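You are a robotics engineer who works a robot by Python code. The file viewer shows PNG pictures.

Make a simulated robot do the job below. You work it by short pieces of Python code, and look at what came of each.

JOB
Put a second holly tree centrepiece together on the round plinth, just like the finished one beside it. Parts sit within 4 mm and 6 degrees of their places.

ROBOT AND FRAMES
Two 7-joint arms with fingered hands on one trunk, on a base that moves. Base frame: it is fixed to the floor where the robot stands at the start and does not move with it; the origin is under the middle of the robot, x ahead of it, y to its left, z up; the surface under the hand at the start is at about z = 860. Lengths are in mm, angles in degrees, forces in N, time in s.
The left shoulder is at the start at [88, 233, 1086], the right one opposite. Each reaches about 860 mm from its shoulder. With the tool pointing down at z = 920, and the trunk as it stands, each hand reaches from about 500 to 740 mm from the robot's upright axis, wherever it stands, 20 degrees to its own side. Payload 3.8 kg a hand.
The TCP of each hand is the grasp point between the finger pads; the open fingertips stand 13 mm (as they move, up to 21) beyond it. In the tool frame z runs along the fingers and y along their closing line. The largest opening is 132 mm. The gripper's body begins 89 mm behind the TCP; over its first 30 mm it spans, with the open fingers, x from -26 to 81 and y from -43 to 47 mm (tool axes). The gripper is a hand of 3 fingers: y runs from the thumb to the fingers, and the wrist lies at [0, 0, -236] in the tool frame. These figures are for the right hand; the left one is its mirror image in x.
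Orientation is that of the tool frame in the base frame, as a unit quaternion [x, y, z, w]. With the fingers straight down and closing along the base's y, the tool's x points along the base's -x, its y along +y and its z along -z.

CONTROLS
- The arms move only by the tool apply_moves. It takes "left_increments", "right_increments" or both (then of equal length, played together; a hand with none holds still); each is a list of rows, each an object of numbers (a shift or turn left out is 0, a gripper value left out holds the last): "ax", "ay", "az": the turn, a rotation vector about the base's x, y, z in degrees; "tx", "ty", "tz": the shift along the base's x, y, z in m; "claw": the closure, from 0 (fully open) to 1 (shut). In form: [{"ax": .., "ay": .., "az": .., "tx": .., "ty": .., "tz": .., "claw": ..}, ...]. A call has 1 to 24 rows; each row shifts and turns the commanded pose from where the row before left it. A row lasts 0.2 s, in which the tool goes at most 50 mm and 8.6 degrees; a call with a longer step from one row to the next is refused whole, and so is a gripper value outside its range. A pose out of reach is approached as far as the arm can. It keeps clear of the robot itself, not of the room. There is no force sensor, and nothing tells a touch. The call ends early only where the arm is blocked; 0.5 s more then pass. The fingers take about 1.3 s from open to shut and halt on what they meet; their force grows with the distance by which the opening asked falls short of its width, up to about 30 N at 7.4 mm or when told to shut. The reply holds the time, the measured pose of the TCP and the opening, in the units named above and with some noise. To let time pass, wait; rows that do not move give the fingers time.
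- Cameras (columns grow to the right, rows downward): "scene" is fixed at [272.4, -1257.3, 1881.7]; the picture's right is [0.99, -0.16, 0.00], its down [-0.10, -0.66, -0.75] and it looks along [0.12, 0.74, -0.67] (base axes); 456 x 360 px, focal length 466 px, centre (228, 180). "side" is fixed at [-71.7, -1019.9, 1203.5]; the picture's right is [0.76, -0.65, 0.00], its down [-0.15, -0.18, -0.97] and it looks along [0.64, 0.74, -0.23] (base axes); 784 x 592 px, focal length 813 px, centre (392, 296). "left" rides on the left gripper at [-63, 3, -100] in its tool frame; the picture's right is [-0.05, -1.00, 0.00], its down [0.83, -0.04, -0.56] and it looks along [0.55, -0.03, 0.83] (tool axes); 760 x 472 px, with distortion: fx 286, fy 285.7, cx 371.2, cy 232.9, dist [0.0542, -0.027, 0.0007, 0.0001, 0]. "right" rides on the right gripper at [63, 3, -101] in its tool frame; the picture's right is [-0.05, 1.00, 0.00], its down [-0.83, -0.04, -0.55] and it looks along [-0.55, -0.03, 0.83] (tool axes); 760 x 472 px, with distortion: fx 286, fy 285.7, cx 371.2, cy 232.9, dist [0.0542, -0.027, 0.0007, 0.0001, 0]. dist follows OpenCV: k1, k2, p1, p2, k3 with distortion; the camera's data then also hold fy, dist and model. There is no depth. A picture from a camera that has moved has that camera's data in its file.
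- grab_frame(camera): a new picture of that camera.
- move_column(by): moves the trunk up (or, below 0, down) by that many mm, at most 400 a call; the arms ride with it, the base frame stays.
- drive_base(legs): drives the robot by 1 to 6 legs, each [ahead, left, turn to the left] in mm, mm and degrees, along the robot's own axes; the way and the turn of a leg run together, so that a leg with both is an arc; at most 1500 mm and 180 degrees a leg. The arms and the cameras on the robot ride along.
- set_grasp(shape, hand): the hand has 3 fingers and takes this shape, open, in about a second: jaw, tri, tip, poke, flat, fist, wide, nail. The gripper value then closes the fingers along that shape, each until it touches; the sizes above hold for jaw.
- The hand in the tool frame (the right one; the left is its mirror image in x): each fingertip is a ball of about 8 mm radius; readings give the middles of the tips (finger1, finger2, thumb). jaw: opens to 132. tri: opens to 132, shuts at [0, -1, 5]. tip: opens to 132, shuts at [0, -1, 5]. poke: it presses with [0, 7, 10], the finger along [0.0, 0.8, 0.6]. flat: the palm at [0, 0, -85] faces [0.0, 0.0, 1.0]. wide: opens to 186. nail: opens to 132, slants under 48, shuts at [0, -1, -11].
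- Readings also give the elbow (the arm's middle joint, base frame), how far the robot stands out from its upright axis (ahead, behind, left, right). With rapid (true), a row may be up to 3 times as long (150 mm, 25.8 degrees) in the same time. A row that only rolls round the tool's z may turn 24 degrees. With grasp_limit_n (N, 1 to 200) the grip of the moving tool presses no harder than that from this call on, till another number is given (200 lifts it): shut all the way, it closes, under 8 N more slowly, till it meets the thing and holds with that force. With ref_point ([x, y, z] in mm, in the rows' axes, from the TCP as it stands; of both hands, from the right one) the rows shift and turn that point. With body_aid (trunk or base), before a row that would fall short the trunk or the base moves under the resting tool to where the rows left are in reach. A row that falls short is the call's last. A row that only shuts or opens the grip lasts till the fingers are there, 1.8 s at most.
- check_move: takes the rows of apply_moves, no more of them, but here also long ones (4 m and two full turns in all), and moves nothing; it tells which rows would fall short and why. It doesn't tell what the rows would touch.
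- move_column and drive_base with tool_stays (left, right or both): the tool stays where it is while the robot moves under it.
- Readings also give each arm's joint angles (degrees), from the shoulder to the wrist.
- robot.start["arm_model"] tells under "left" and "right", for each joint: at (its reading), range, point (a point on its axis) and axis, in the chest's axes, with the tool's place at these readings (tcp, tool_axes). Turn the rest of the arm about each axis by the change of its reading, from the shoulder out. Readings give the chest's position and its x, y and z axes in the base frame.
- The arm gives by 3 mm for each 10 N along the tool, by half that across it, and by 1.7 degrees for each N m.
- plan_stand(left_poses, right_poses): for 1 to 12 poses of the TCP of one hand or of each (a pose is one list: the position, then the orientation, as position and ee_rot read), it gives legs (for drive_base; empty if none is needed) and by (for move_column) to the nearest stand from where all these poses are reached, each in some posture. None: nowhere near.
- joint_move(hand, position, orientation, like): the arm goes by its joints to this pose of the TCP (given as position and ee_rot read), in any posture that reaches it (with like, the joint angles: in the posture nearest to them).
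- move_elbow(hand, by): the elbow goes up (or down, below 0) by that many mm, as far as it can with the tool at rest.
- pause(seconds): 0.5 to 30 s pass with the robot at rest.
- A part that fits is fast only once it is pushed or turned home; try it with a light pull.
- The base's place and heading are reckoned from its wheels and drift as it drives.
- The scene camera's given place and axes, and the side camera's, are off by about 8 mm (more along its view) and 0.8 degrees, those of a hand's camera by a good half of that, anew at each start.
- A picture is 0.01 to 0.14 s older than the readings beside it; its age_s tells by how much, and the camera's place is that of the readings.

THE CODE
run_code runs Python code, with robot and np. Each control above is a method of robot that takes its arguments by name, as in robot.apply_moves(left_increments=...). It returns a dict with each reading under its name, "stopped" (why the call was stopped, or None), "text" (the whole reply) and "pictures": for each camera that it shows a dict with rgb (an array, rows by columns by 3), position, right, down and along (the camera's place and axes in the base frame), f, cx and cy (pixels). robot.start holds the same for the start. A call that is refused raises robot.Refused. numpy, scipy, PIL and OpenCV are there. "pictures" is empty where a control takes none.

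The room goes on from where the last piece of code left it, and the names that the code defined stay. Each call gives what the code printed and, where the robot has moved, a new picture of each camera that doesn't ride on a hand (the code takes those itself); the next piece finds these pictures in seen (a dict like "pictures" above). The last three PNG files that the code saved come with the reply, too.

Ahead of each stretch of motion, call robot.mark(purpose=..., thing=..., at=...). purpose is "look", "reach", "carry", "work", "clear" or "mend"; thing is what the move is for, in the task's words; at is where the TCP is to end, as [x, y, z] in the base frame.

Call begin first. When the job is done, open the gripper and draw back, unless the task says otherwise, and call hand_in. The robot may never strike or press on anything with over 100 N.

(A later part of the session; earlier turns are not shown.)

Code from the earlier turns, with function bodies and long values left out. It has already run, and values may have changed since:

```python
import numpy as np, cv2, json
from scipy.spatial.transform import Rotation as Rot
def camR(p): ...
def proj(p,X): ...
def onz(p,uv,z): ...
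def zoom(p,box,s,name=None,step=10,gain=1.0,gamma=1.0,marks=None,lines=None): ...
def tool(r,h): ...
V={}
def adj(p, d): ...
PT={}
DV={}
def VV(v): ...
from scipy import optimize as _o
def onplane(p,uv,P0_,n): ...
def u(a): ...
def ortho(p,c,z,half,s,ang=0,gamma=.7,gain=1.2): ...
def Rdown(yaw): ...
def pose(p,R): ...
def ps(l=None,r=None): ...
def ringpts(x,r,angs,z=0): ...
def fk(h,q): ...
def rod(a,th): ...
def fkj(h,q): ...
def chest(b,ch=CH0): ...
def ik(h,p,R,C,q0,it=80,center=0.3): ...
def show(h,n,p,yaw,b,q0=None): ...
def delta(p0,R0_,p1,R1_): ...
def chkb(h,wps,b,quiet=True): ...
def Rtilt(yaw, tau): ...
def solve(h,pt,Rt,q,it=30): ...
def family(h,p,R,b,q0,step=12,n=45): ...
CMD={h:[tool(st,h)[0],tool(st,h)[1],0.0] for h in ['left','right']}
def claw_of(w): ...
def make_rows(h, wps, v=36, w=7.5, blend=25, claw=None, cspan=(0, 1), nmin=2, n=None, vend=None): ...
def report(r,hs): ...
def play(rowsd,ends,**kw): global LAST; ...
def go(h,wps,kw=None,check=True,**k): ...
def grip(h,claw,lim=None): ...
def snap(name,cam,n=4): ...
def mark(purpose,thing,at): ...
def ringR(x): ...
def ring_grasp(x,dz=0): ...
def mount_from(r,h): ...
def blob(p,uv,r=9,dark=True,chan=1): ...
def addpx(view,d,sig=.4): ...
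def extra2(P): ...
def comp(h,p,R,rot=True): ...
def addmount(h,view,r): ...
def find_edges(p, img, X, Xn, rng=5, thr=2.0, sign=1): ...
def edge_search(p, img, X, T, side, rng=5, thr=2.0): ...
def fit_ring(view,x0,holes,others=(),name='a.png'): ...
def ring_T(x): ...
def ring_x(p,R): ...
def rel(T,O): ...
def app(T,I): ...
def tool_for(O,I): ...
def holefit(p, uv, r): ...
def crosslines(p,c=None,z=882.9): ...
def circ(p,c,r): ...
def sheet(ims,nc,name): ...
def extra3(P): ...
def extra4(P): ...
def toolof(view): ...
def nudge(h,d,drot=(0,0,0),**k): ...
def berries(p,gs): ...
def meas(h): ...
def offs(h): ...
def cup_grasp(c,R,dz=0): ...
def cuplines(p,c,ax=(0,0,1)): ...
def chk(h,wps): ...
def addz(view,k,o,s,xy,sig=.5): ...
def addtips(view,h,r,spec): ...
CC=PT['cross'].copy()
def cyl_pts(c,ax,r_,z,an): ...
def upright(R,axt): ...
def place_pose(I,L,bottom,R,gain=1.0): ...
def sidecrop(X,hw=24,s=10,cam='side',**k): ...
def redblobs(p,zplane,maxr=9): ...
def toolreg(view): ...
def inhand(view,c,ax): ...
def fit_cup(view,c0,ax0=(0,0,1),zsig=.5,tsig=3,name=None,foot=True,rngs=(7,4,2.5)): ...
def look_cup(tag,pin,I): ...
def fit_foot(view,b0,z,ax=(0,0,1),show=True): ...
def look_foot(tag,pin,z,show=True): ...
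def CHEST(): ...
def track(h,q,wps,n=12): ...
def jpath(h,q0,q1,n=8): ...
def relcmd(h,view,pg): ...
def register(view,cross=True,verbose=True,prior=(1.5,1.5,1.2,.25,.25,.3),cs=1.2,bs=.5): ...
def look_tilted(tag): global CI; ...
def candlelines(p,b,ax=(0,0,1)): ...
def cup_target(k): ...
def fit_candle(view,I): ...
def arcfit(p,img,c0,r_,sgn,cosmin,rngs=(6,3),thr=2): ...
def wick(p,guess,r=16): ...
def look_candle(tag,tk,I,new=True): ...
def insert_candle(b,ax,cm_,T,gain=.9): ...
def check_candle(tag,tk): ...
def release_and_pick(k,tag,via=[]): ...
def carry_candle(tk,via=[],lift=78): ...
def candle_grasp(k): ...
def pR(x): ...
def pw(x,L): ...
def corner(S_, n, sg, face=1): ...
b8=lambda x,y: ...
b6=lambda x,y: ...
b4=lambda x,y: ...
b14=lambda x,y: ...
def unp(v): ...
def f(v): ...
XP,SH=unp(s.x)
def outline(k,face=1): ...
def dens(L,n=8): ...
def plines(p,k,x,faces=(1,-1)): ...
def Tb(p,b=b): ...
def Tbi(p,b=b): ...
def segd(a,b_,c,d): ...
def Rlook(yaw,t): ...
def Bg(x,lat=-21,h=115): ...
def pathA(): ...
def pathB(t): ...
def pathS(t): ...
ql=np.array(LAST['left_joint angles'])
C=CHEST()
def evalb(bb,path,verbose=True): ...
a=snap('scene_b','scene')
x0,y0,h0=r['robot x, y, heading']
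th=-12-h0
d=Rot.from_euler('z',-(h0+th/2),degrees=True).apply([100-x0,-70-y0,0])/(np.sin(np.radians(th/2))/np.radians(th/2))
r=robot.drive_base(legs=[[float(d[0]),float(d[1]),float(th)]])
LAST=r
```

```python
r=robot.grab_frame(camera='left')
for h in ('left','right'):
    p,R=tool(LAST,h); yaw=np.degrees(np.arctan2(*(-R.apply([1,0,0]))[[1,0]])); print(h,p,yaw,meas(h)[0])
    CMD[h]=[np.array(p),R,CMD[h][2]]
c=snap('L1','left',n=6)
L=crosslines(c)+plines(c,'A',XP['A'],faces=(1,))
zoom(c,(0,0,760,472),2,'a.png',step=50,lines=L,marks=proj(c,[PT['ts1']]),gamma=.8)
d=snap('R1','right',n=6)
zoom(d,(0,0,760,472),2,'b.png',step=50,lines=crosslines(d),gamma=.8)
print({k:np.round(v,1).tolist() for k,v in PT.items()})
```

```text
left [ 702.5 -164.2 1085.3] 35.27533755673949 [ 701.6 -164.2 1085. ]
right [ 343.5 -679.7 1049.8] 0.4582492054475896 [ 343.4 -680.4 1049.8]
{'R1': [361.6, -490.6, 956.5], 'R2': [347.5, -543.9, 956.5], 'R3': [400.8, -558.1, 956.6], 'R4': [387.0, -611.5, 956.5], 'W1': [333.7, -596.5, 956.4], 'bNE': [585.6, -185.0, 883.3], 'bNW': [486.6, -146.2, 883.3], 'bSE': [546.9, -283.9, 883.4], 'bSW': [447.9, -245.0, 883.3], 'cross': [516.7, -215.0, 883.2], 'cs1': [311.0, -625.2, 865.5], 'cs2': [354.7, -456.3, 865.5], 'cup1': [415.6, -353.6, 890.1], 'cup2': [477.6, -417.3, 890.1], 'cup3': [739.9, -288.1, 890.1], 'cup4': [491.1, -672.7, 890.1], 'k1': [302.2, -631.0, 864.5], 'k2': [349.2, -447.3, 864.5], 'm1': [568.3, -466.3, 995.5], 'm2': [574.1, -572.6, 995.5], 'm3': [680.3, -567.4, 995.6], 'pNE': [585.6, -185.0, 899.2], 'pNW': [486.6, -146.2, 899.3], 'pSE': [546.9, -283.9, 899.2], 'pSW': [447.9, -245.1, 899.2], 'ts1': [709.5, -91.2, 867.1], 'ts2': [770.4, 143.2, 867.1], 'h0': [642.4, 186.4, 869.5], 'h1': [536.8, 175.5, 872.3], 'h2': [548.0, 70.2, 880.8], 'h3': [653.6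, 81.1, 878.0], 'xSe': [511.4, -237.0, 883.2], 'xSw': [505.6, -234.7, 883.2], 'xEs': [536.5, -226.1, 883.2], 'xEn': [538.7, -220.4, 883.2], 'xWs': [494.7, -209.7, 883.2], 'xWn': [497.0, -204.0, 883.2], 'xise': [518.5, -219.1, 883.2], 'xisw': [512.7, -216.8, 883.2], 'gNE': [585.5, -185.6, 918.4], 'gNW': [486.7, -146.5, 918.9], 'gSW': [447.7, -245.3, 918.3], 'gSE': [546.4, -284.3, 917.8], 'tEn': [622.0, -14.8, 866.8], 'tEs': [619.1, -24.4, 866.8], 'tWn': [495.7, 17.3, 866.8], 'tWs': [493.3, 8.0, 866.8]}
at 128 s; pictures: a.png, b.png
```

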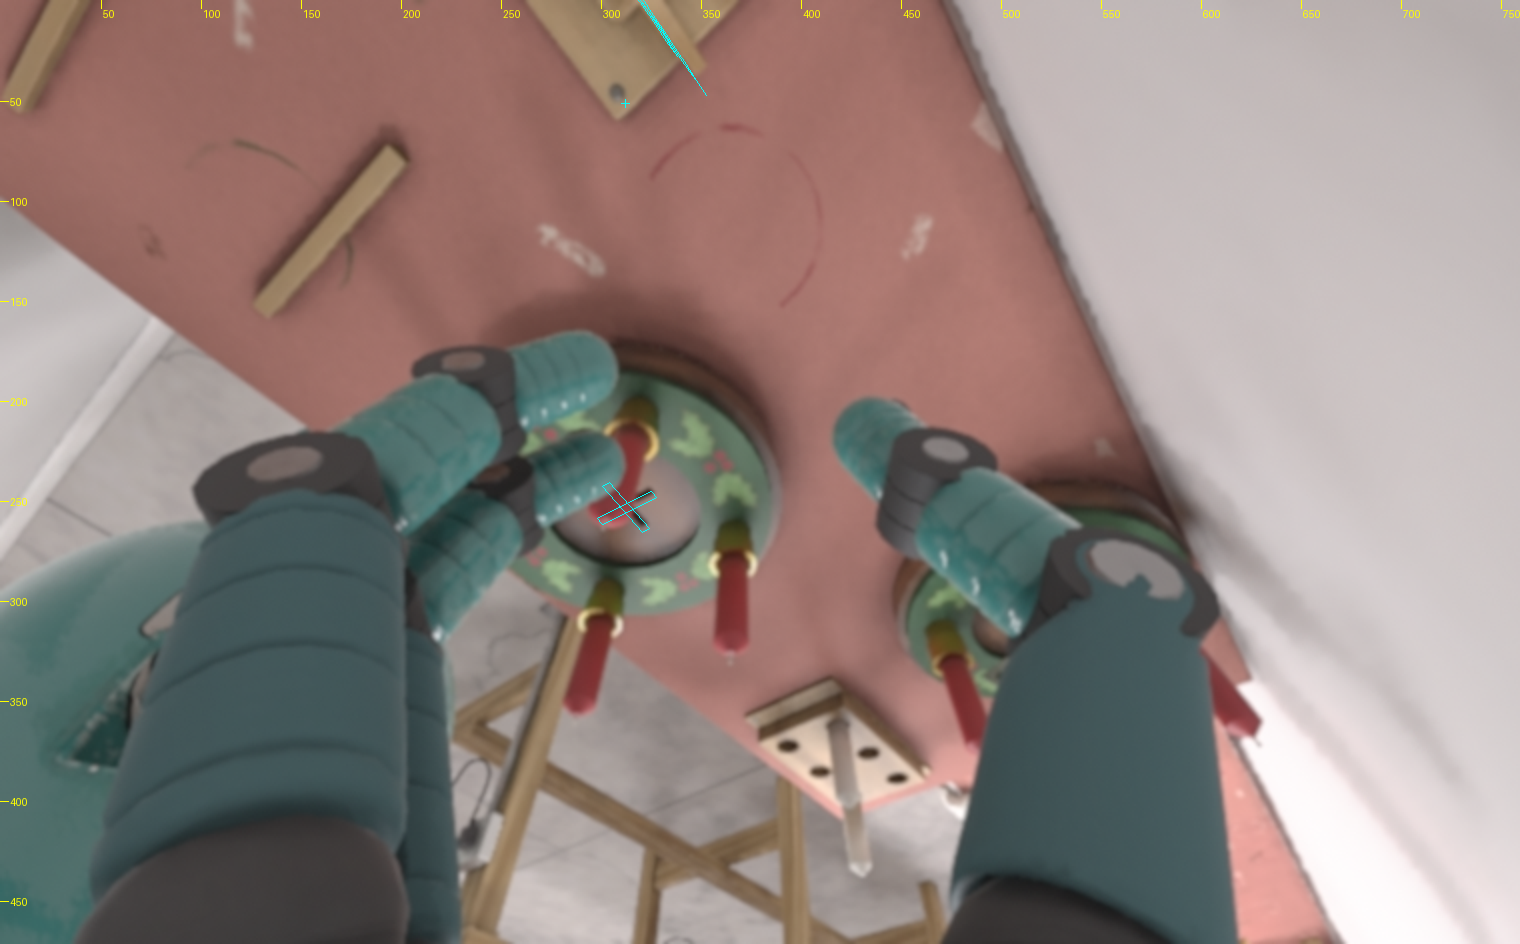

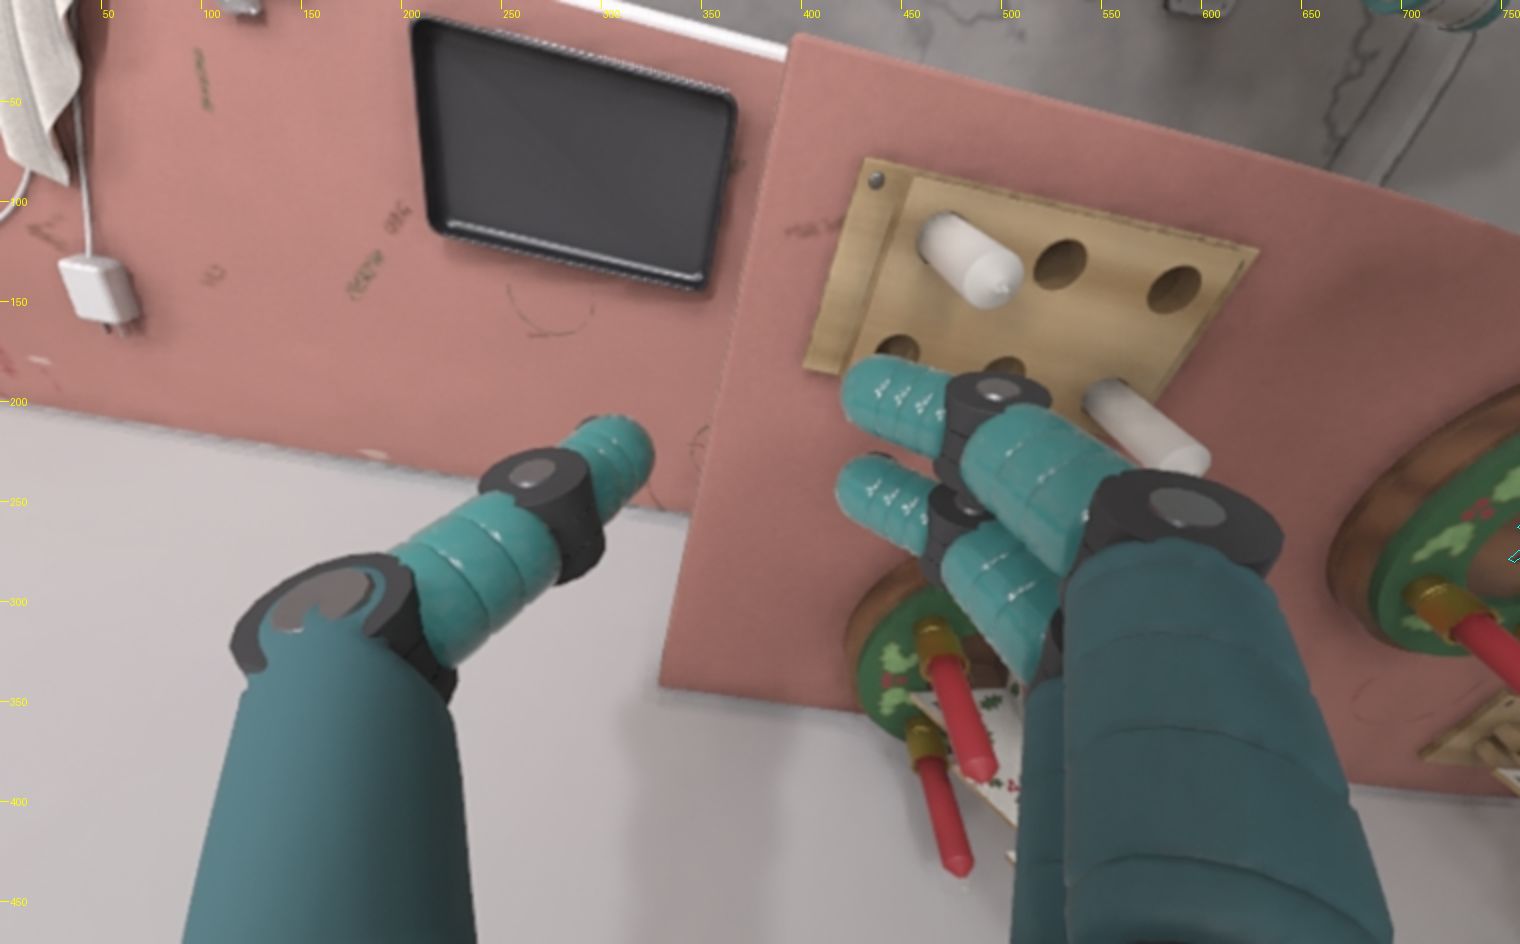

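```python
c=VV('L1'); d=VV('R1'); ims=[]
for p,ns in ((c,['ts1','tEn','tWn','cross','cs1','W1','m2']),(d,['cs1','W1','m2','m3','k2'])):
    for n in ns:
        i=proj(p,PT[n])[0]; k=i.astype(int); print(n,i.round(1))
        ims.append(zoom(p,(k[0]-15,k[1]-15,k[0]+15,k[1]+15),11,step=5,gamma=.8,marks=[i]))
sheet(ims,4,'a.png')
```

```text
ts1 [312.1  51.4]
tEn [196.9  75.7]
tWn [127.4 154.7]
cross [312.8 253.7]
cs1 [423.7 400.5]
W1 [428.7 442.8]
m2 [548.8 412.2]
cs1 [436.1  80.2]
W1 [503.7 134.6]
m2 [490.5 394.7]
m3 [478.1 442.9]
k2 [629.6 118. ]
at 128 s; pictures: a.png
```

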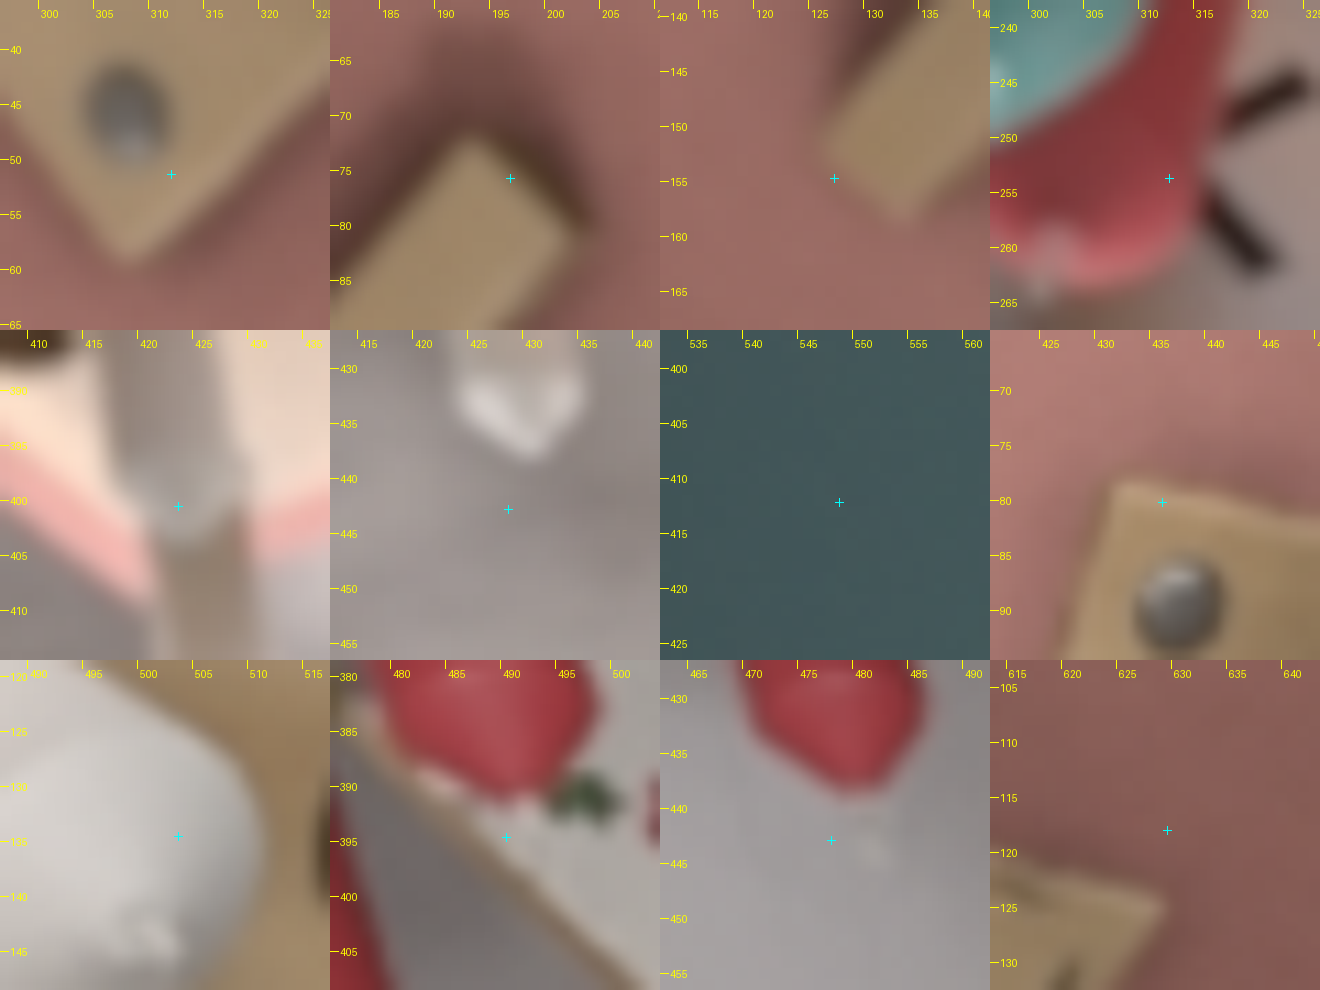

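```python
ob=[('L1',PT['ts1'],(307.9,46.0),.5),('L1',PT['tEn'],(193.5,71.5),1),('L1',PT['tWn'],(125.2,152.3),1),
    ('L1',CC+22.5*u(-21.6),(325.5,244.8),1),('L1',CC-22.5*u(68.4),(321.9,262),1),
    ('R1',PT['cs1'],(437.6,89.4),.7),('R1',PT['W1'],(502.5,144.5),1.2),('R1',PT['m3'],(481.8,444.8),1),('R1',PT['k1'],(431.5,77.8),1.2),('R1',PT['k2'],(629.5,125),1.2)]
OC=np.array([98.2,-74.4,0])
def odo(p,x):
    R=Rot.from_euler('z',x[2],degrees=True); q=dict(p); q['position']=OC+R.apply(np.array(p['position'])-OC)+[x[0],x[1],0]
    for k in ('right','down','along'): q[k]=R.apply(p[k])
    return q
def f(x):
    r=[]; W={'L1':odo(VV('L1'),x[:3]),'R1':odo(VV('R1'),x[:3])}
    W['L1']['position']=W['L1']['position']+x[3:6]; W['R1']['position']=W['R1']['position']+x[6:9]
    for v,X,uv,s in ob: r+=list((proj(W[v],X)[0]-uv)/s)
    return np.r_[r,x[3:]/1.0]
s=_o.least_squares(f,np.zeros(9)); print(s.x.round(2),s.fun.round(1))
ODO=s.x[:3].copy()
```

```text
[-1.4  0.7 -0.6  0.3  0.2  0.5 -0.3 -0.2  0.3] [ 0.5 -0.3 -0.6  0.4 -0.4  0.4  0.1 -0.5 -0.2  0.3 -0.6 -0.1  1.3  0.5 -0.2  0.2 -0.3  0.1 -0.4 -0.8  0.3  0.2  0.5 -0.3 -0.2  0.3]
at 128 s; pictures: none, as the robot has not moved
```

```python
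def RO(): return Rot.from_euler('z',ODO[2],degrees=True)
def o2w(p): return OC+RO().apply(np.array(p,float)-OC)+[ODO[0],ODO[1],0]
def w2o(p): return OC+RO().inv().apply(np.array(p,float)-OC-[ODO[0],ODO[1],0])
def tool(r,h): return o2w(r[h+'_position']),RO()*Rot.from_quat(r[h+'_ee_rot'])
def delta(p0,R0_,p1,R1_):
    d=RO().inv().apply((np.asarray(p1,float)-p0)/1000); r=RO().inv().apply(np.degrees((R1_*R0_.inv()).as_rotvec()))
    return dict(tx=float(d[0]),ty=float(d[1]),tz=float(d[2]),ax=float(r[0]),ay=float(r[1]),az=float(r[2]))
def snap(name,cam,n=4):
    rs=[robot.grab_frame(camera=cam) for i in range(n)]; ps_=[r['pictures'][cam] for r in rs]
    p=dict(ps_[-1]); p['rgb']=np.mean([q['rgb'].astype(float) for q in ps_],0); p['cam']=cam
    for k in ['position','right','down','along']: p[k]=np.mean([q[k] for q in ps_],0)
    U,_,Vt=np.linalg.svd(camR(p)); p['right'],p['down'],p['along']=U@Vt
    if cam in('left','right'): p=odo(p,ODO)
    p['keys']=list(rs[-1].keys()); p['last']=LAST
    V[name]=p; DV.pop(name,None); return VV(name)
def meas(h):
    snap('_m',h,1); o=toolof('_m'); del V['_m']; return o
def mark(purpose,thing,at): robot.mark(purpose=purpose,thing=thing,at=[float(x) for x in w2o(at)])
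for v in ('L1','R1'): V[v]=odo(V[v],ODO)
for h in ('left','right'):
    p,R=tool(LAST,h); CMD[h]=[p,R,CMD[h][2]]; print(h,p,np.degrees((R*Rdown(0).inv()).as_rotvec()))
gA=pw(XP['A'],[0,0,111]); print(gA, pw(XP['A'],[0,0,145]))
mark('reach','tree panel with the slot at the top',gA)
r=go('left',[((742,-95,1088),62),((gA[0]+1,gA[1],1072),75.4)],claw=claw_of(30))
c=snap('L2','left',n=6)
zoom(c,(200,20,560,380),4,'a.png',step=20,lines=plines(c,'A',XP['A']),marks=proj(c,[PT['ts1']]),gamma=.8)
s_=snap('S2','side',n=6); zoom(s_,(330,130,450,330),6,'b.png',lines=plines(s_,'A',XP['A'],(1,)),gamma=.8)
```

```text
left [ 700.2 -169.5 1085.3] [ 0.1 -0.1 34.7]
right [ 336.1 -681.4 1049.8] [ 0.1 -0.1 -0.1]
[ 761.3  -57.7 1014.5] [ 762.6  -58.  1048.5]
left at [ 762.7  -59.6 1072.8] err [ 0.4 -1.9  0.8] rot err [-0.3, 0.2, 0.07] w 28.2 elbow [531.2, 98.0, 1199.4] q [133.0, 39.0, -72.0, 35.0, -85.0, 111.0, 25.0]
   tips [[-11.2, 22.8, 6.0], [12.2, 22.4, 5.8], [-0.6, -24.1, 3.5]]
t 129.8 chest [138.0, -81.5, 1075.9]
at 130 s; pictures: scene, side, a.png, b.png
```

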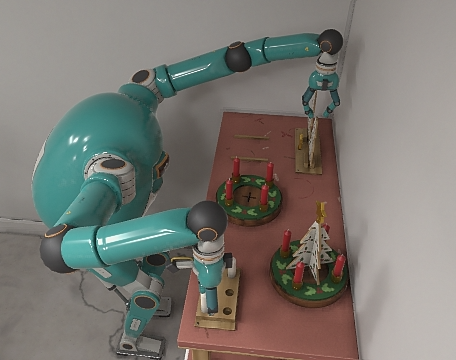

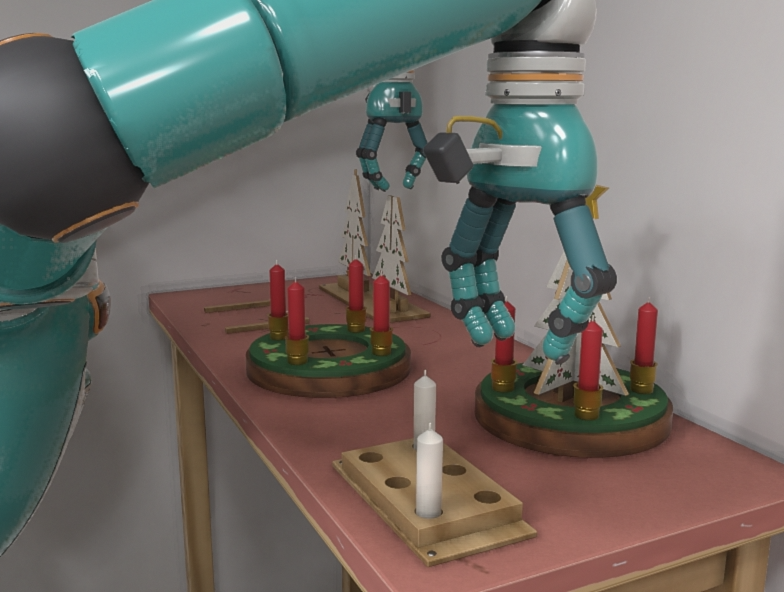

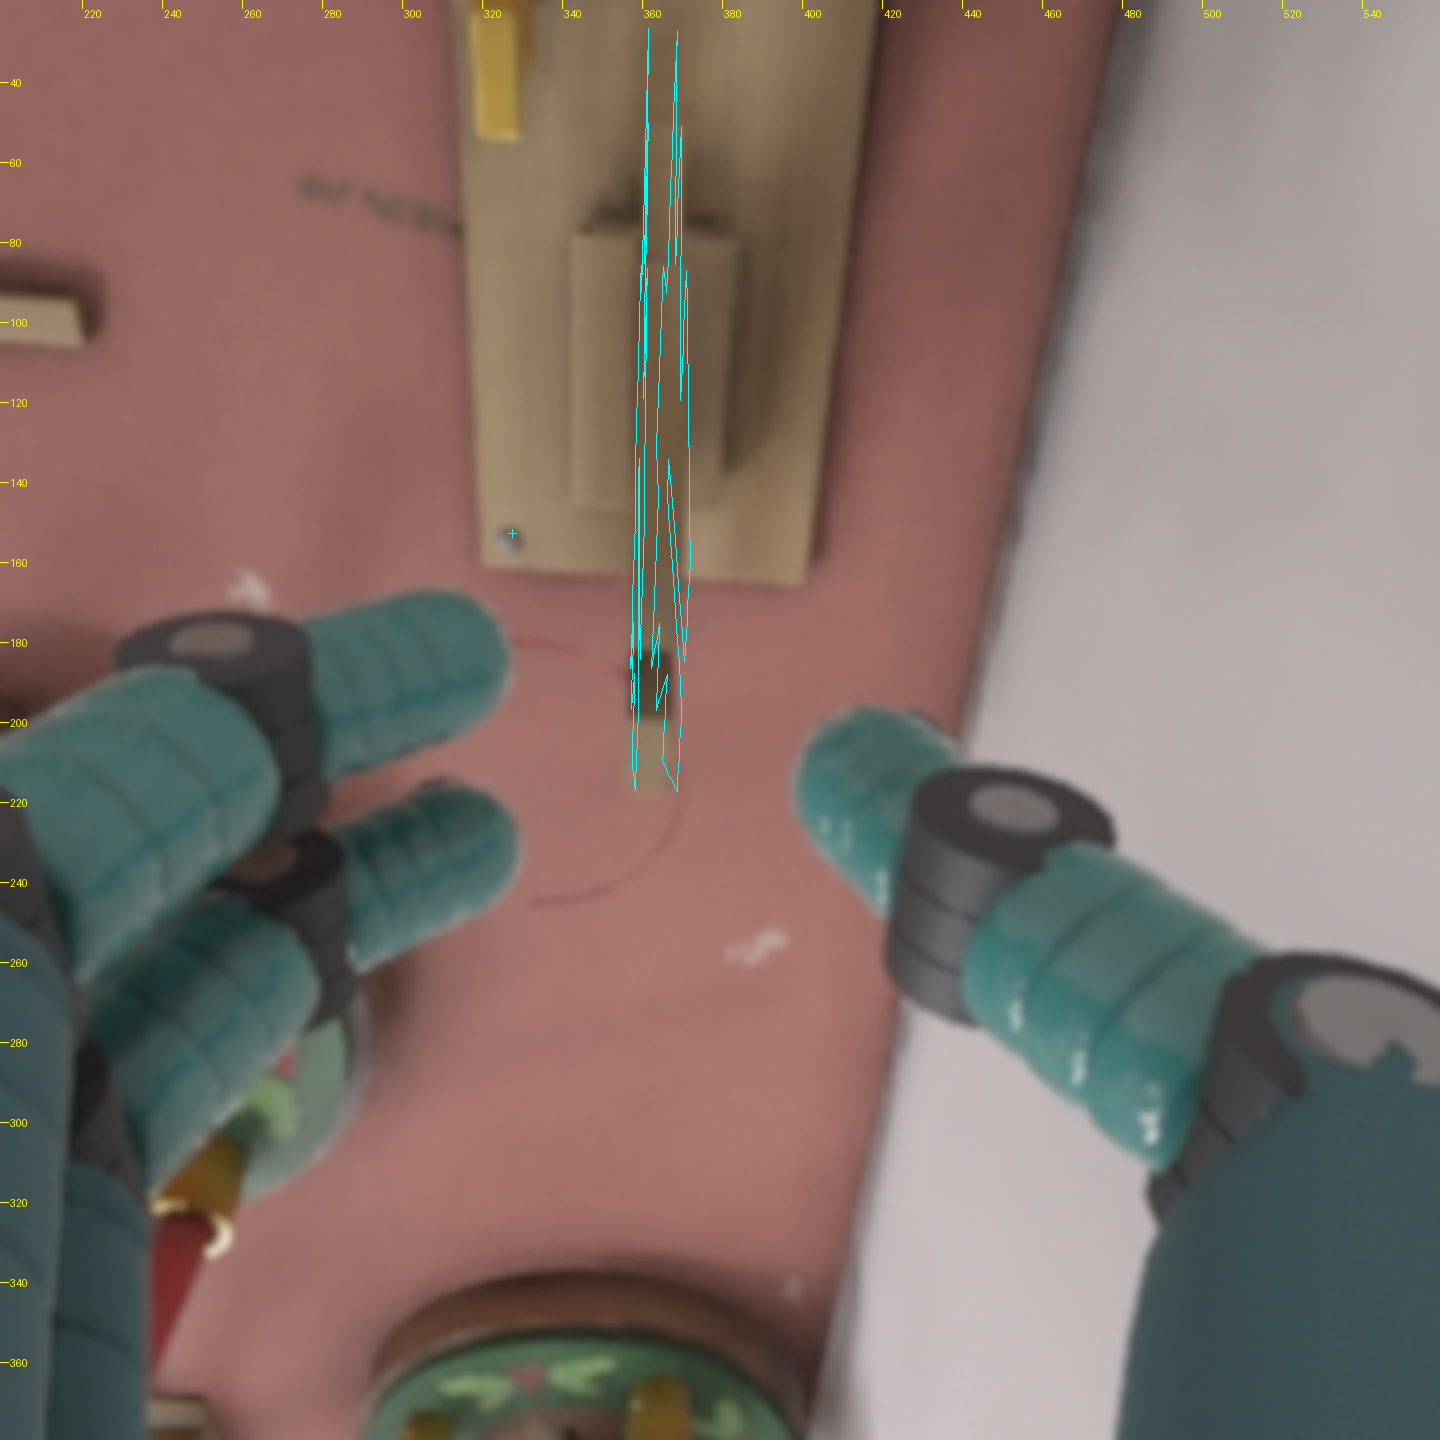

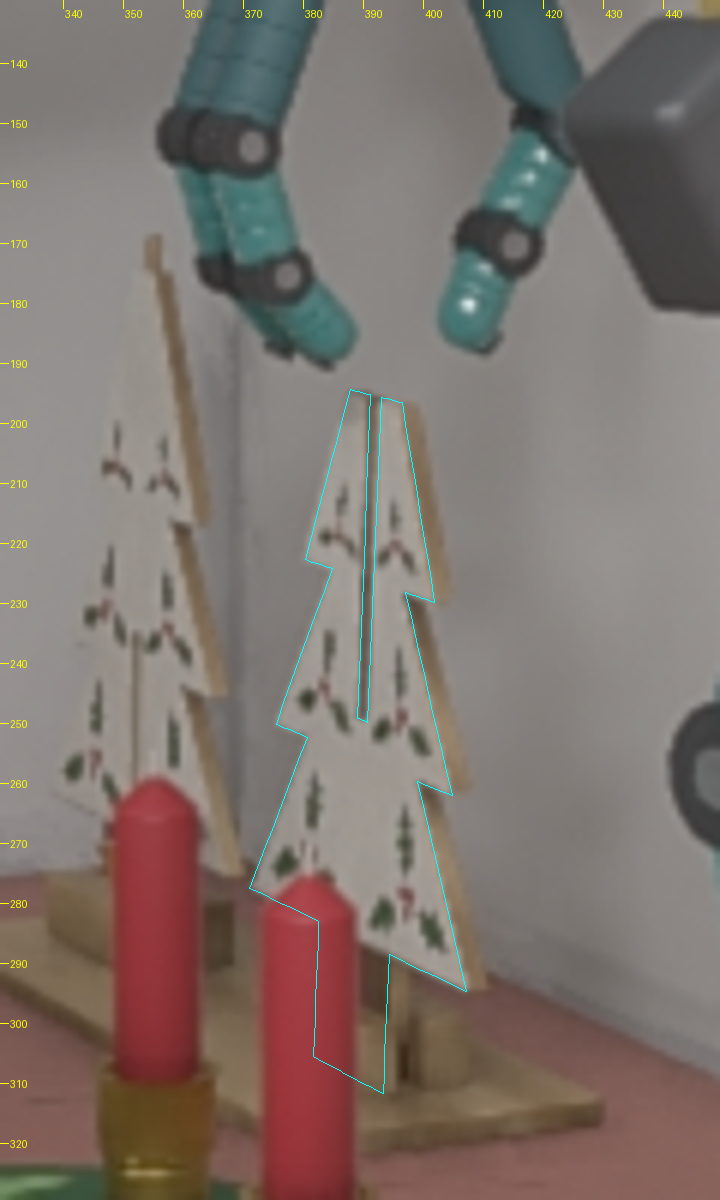

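```python
def enh(p,box,s,name=None,lo=None,hi=None,**k):
    q=dict(p); a=p['rgb'][max(box[1],0):box[3],max(box[0],0):box[2]]; lo=np.percentile(a,1) if lo is None else lo; hi=np.percentile(a,99.5) if hi is None else hi
    q['rgb']=np.clip((p['rgb']-lo)/(hi-lo),0,1)*255; return zoom(q,box,s,name,**k)
c=snap('L2','left',n=12); x=XP['A']
mk=[pw(x,[a,f_*2.7,h]) for a,h in [(66.3,0),(53.2,48.8),(38.7,96.5),(15.3,145),(3.1,145),(-3.1,145),(-15.3,145)] for f_ in (1,-1)]
print(proj(c,mk).round(1))
sheet([enh(c,(335,10,395,130),10,marks=proj(c,mk)),enh(c,(335,115,395,235),10,marks=proj(c,mk))],2,'a.png')
print(blob(c,(327,154),r=6,chan=0),proj(c,PT['ts1']), toolof('L2')[0])
```

```text
[[361.7  26.7]
 [368.8  27.2]
 [361.6  50.4]
 [369.9  51. ]
 [361.4  86.5]
 [371.2  87.1]
 [360.3 159.9]
 [372.1 160.3]
 [359.5 184.4]
 [370.7 184.8]
 [359.1 195.9]
 [370.  196.3]
 [358.4 216.9]
 [368.8 217.2]]
(array([327.9, 154.1]), np.float64(3.0083236952331625)) [[327.6 153. ]] [ 761.9  -58.9 1073.7]
at 130 s; pictures: a.png
```

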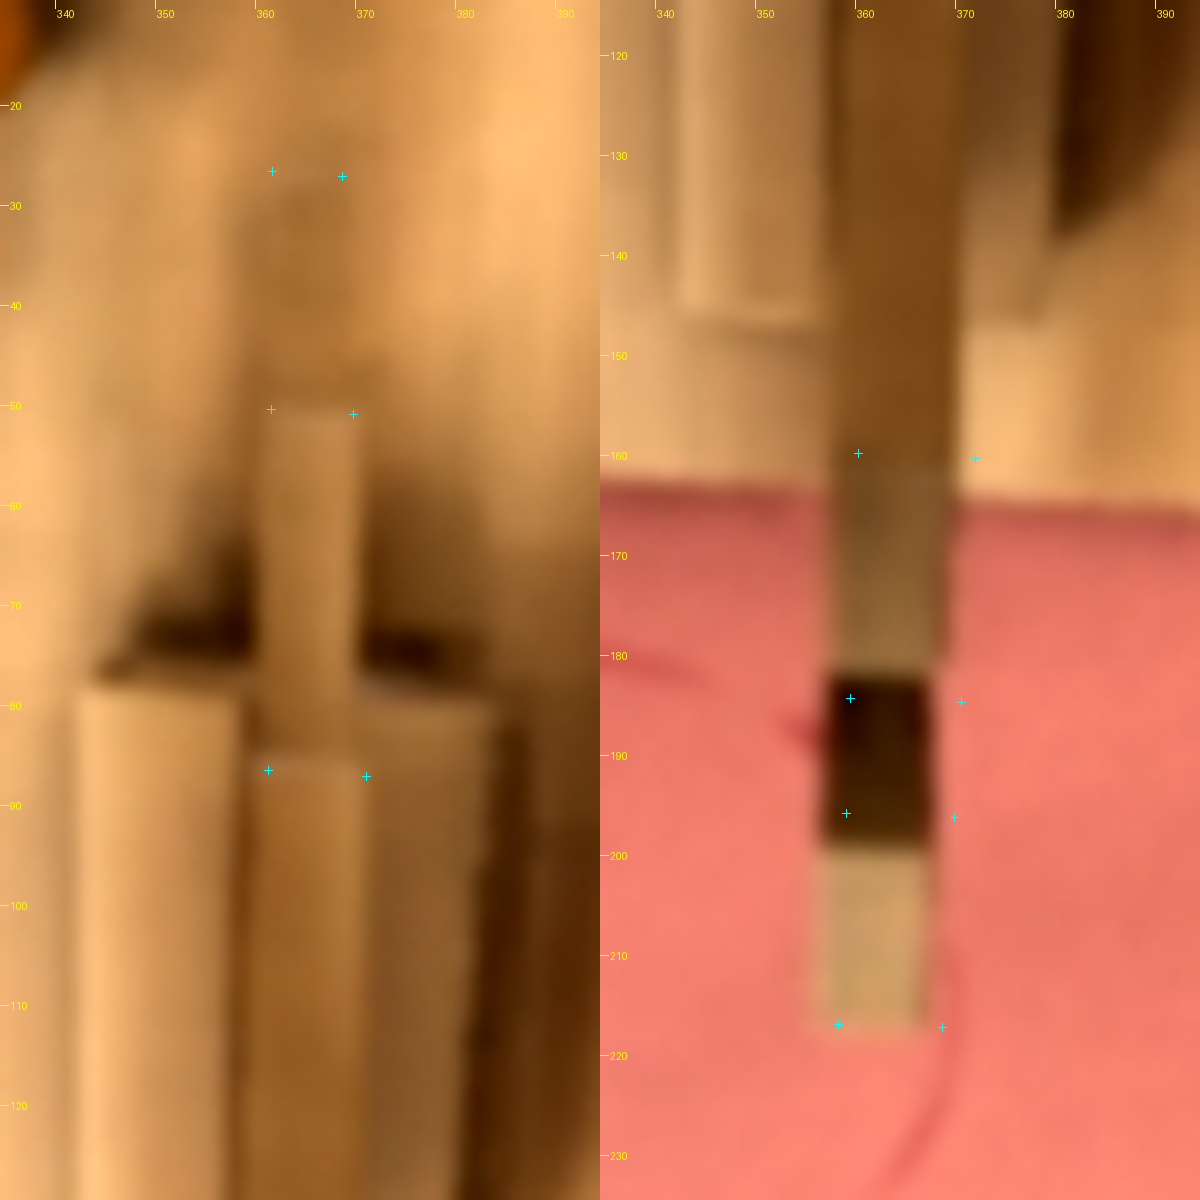

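```python
obsA=[((53.2,0,48.8),(365.2,50.6),.6),((38.7,0,96.5),(364.8,85.6),.6),((66.3,0,0),(364.3,27.5),1.5),((15.3,0,145),(363.6,161),1.0),((0,0,145),(362.1,190.7),.4),((-15.3,0,145),(361.3,218),.6)]
def f(x):
    r=[(proj(c,pw(x,L))[0]-uv)/s for L,uv,s in obsA]
    return np.r_[np.ravel(r),(x-XP['A'])/[3,3,.7,1,2,.3]]
s=_o.least_squares(f,XP['A']); xa=s.x; print(xa.round(2),s.fun.round(1))
RA=Rot.from_rotvec(u(75.4)*np.radians(xa[4]+2.2))*Rdown(xa[3])
gA=pw(xa,[0,0,85]); tp=relcmd('left','L2',gA); print(gA,tp)
zt=RA.apply([0,0,1])
mark('reach','tree panel with the slot at the top',gA)
r=go('left',[(tp+pR(xa).apply([0,0,55]),RA),(tp,RA)],v=30,claw=claw_of(24),blend=10)
c=snap('L3','left',n=8); print(toolof('L3')[0])
enh(c,(240,0,500,400),3,'a.png',step=20,lines=plines(c,'A',xa))
```

```text
[757.  -56.3 904.3  75.5   1.8  -0.1] [-0.2 -0.4 -0.1  1.7  0.6 -0.6 -0.1 -0.7  0.3 -0.  -0.3 -0.9  0.   0.1  0.9 -0.  -0.2 -0.1]
[759.6 -57.1 989.2] [759.9 -55.9 987.5]
left at [760.3 -59.6 986.9] err [ 0.3 -3.8 -0.6] rot err [-0.16, 0.08, 0.05] w 23.6 elbow [542.5, 123.8, 1155.5] q [124.0, 41.0, -72.0, 44.0, -84.0, 106.0, 30.0]
   tips [[-12.2, 20.3, 4.4], [12.4, 19.6, 5.2], [-0.4, -21.1, 4.0]]
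t 131.0 chest [138.0, -81.4, 1075.9]
[757.9 -58.7 988.4]
at 131 s; pictures: scene, side, a.png
```

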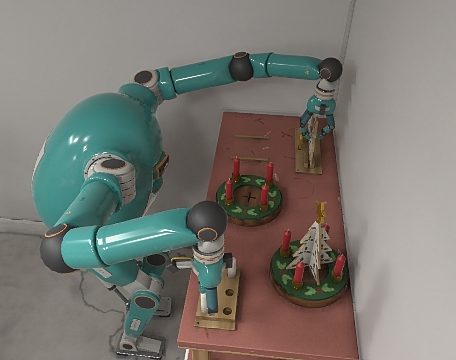

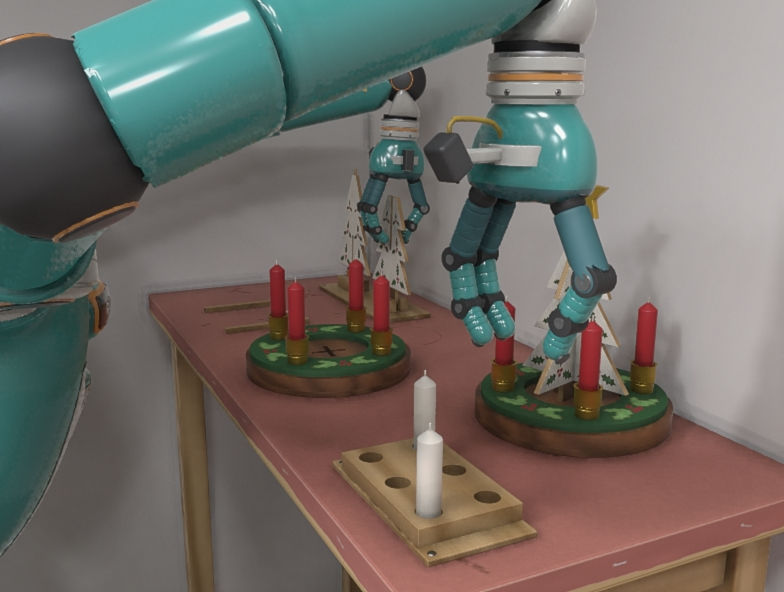

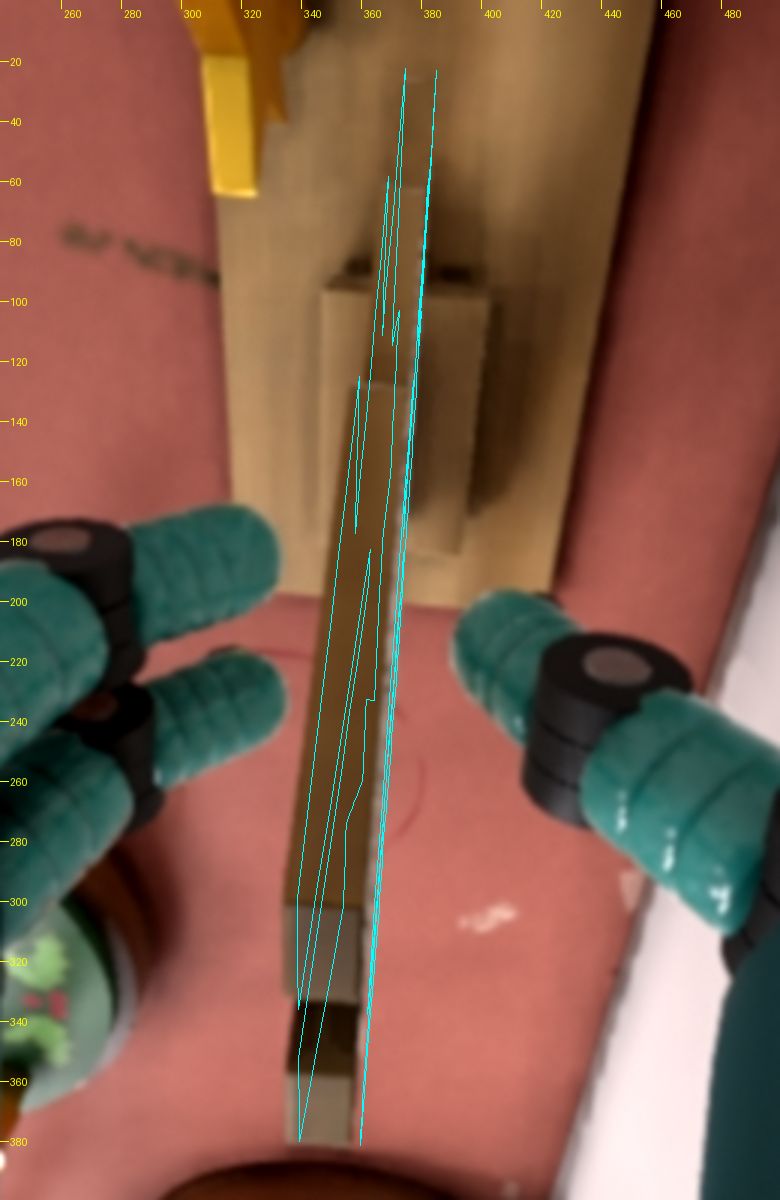

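```python
c=snap('L3','left',n=12)
sheet([enh(c,(355,10,400,70),10,step=5),enh(c,(345,100,390,160),10,step=5),enh(c,(325,280,370,340),10,step=5),enh(c,(325,330,370,390),10,step=5),enh(c,(335,190,380,250),10,step=5),enh(c,(305,180,350,240),10,step=5)],3,'a.png')
```

```text
at 131 s; pictures: a.png
```

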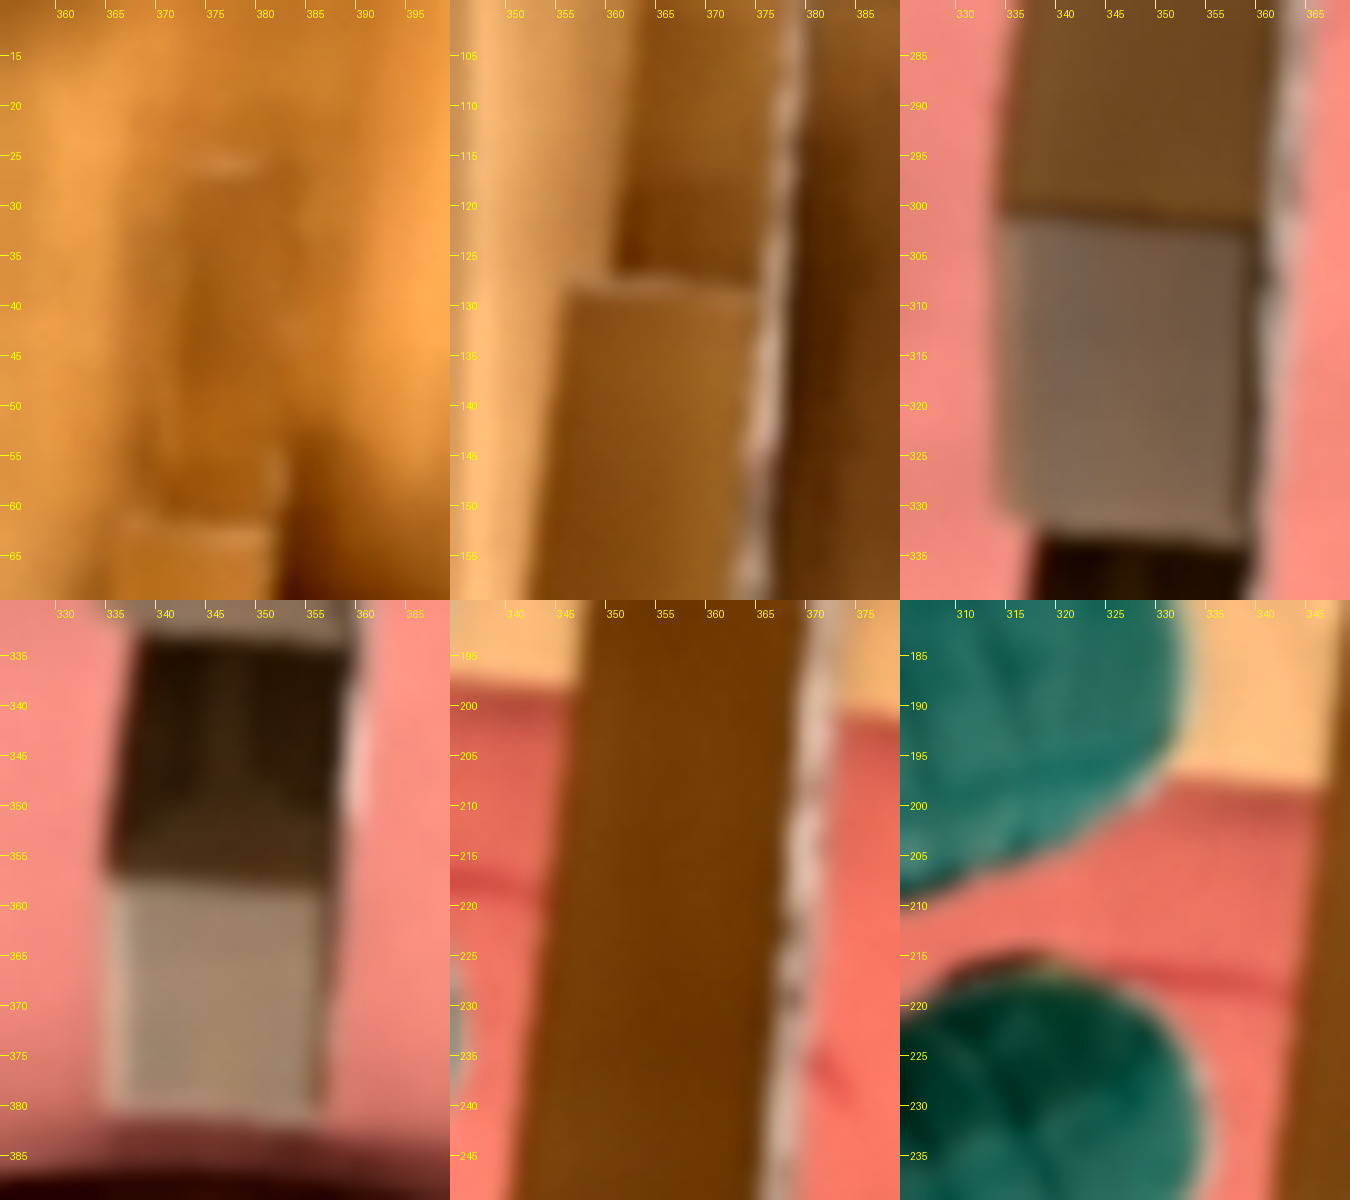

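```python
SA=dict(t=2.8,m=4.6,wA=15.3,hA=145.0,w1=38.7,h1=96.5,w2=53.2,h2=48.8,w3=66.3)
def ptA(S,n,f_): 
    a,h={'t3':(S['w3'],0),'t2':(S['w2'],S['h2']),'t1':(S['w1'],S['h1']),'cn':(S['wA'],S['hA']),'mn':(S['m'],S['hA']),'mf':(-S['m'],S['hA']),'cf':(-S['wA'],S['hA'])}[n]
    return [a,f_*S['t'],h]
O3=[('t3',0,(377.8,27.0),1),('t2',1,(367.8,61.6),.8),('t2',-1,(381.3,62.2),.6),('t1',1,(355.9,127.0),.5),('t1',-1,(375.2,128.0),.5),('cn',1,(333.9,300.8),.5),('cn',-1,(360.6,302.3),.5),('mn',1,(334.2,332.0),.6),('mn',-1,(359.6,334.0),.6),('mf',1,(335.2,357.2),.5),('mf',-1,(358,358.8),.6),('cf',1,(335,380.7),.6),('cf',-1,(356.8,382.3),.6)]
O2=[('t3',0,(364.3,28),1.5),('t2',0,(365.2,50.6),.6),('t1',0,(364.8,85.6),.6),('cn',0,(363.6,161),1),('mn',0,(362.6,182.1),.5),('mf',0,(361.9,199.4),.5),('cf',0,(361.3,218),.6)]
ks=list(SA); S0=np.array([SA[k] for k in ks]); sg=np.array([.5,1,1,.6,.6,.6,.6,.6,.6])
def f(z):
    x=z[:6]; S=dict(zip(ks,z[6:15])); r=[]
    W={'L2':VV('L2'),'L3':adj(VV('L3'),z[15:21])}
    for v,O in (('L2',O2),('L3',O3)):
        for n,f_,uv,s in O: r+=list((proj(W[v],pw(x,ptA(S,n,f_)))[0]-uv)/s)
    return np.r_[r,(x-xa)/[3,3,1,1,2,.3],(z[6:15]-S0)/sg,z[15:21]/[2,2,2,.25,.25,.25]]
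s=_o.least_squares(f,np.r_[xa,S0,np.zeros(6)]); z=s.x; print(z[:6].round(2),dict(zip(ks,z[6:15].round(2))),z[15:].round(2)); print(s.fun.round(1))
SA=dict(zip(ks,z[6:15])); DV['L3']=z[15:21]; xa3=z[:6]
p,R=toolreg('L3'); print('tool in panel frame',pR(xa3).inv().apply(p-xa3[:3]), np.degrees((pR(xa3).inv()*R*Rdown(0).inv()).as_rotvec()))
tips=np.array(LAST['left_fingertips']); print(pR(xa3).inv().apply(p+R.apply(tips)-xa3[:3]))
cc=VV('L3'); enh(cc,(280,140,460,280),6,'a.png',marks=proj(cc,p+R.apply(tips)),lines=[proj(cc,[p+R.apply(t_)+r_*(np.cos(a)*cc['right']+np.sin(a)*cc['down']) for a in np.linspace(0,6.3,40)]) for t_,r_ in zip(tips,(7.8,7.8,8.7))])
```

```text
[757.1 -56.6 904.4  75.6   1.8   0. ] {'t': np.float64(2.89), 'm': np.float64(4.8), 'wA': np.float64(15.33), 'hA': np.float64(145.03), 'w1': np.float64(39.17), 'h1': np.float64(96.59), 'w2': np.float64(53.33), 'h2': np.float64(48.73), 'w3': np.float64(66.03)} [ 0.9 -0.3 -0.9  0.1 -0.  -0.1]
[ 0.7 -0.3 -0.1 -0.   0.   0.7 -0.1 -0.6  0.  -0.5  0.   0.7 -0.2 -0.3  0.9 -0.1 -1.  -0.3 -0.5  0.2  0.7 -0.4 -0.1  0.2 -0.4 -0.5  0.6  0.3  0.3  0.7 -0.5
  0.2 -0.5 -0.   0.  -0.   0.7 -0.2  0.  -0.4  0.  -0.1  0.2  0.1 -0.   0.4  0.2  0.2  0.   0.   0.8  0.2  0.2 -0.1 -0.4  0.5 -0.1 -0.5  0.5 -0.1 -0.3]
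tool in panel frame [-0.8  0.4 84.5] [ 2.2  0.  -0. ]
[[ 11.4  20.9  80.9]
 [-13.2  20.2  80. ]
 [ -0.4 -20.5  79.6]]
at 131 s; pictures: a.png
```

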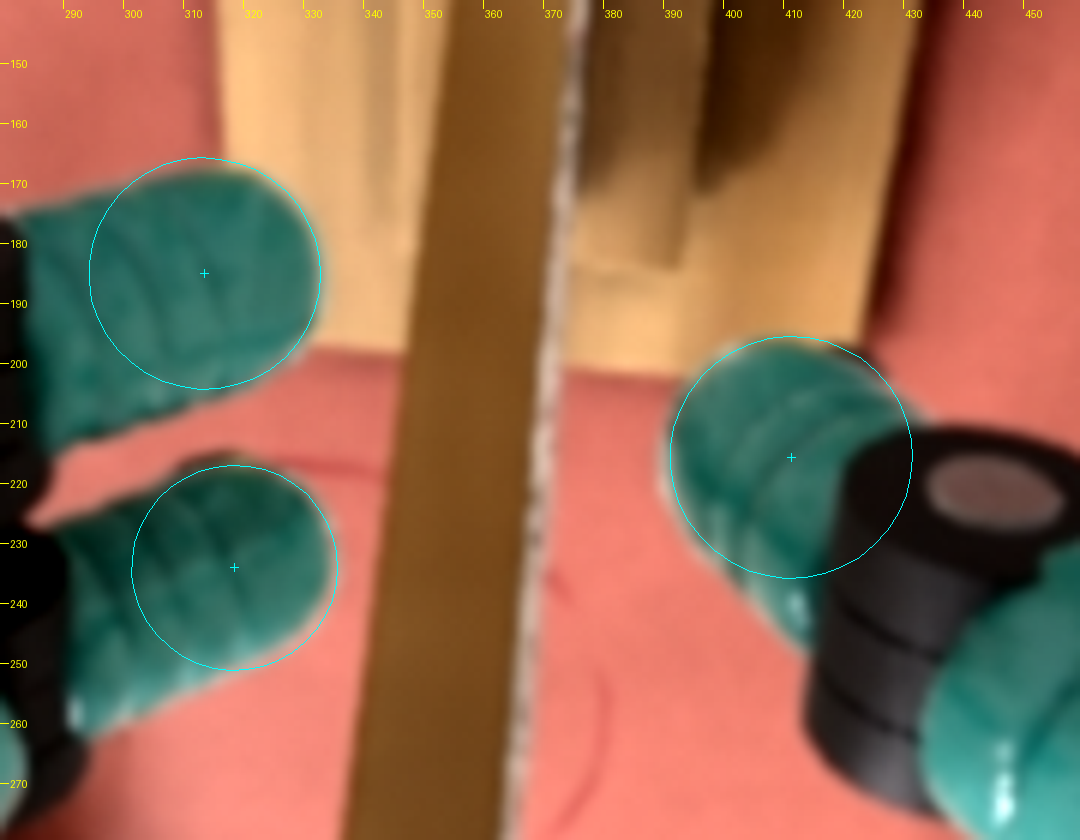

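```python
grip('left',1.0,lim=20)
c=snap('L4','left',n=12); s_=snap('S4','side',n=8)
p3,R3=toolreg('L3'); p4,R4=toolof('L4')
# panel as it was in the tool frame
def xof(p,R): 
    e=R.as_euler('ZYX',degrees=True); return np.r_[p,e[0],e[2],e[1]]
def carryx(x,v0,v1):
    p0,R0_=v0; p1,R1_=v1; D=R1_*R0_.inv(); return xof(p1+D.apply(x[:3]-p0),D*pR(x))
x4=carryx(xa3,(p3,R3),(p4,R4)); print(x4)
SH['t']=2.89
def mkA(x): return [pw(x,ptA(SA,n,f_)) for n in ('t3','t2','t1','cn','mn','mf','cf') for f_ in (1,-1)]
sheet([enh(c,(300,0,440,400),3,step=20,marks=proj(c,mkA(x4))),zoom(s_,(340,150,440,330),6,lines=plines(s_,'A',xa3,(1,)),gamma=.8)],2,'a.png')
```

```text
left at [760.3 -59.3 986.9] err [ 0.3 -3.5 -0.6] rot err [-0.16, 0.08, 0.05] w 2.2 elbow [542.5, 123.8, 1155.5] q [124.0, 41.0, -72.0, 44.0, -84.0, 106.0, 30.0]
   tips [[-12.5, 8.0, 4.7], [12.3, 9.7, 5.6], [0.3, -7.5, 2.5]]
t 132.5 chest [138.0, -81.5, 1075.9]
[756.  -57.4 903.9  75.6   1.7   0.2]
at 133 s; pictures: scene, side, a.png
```

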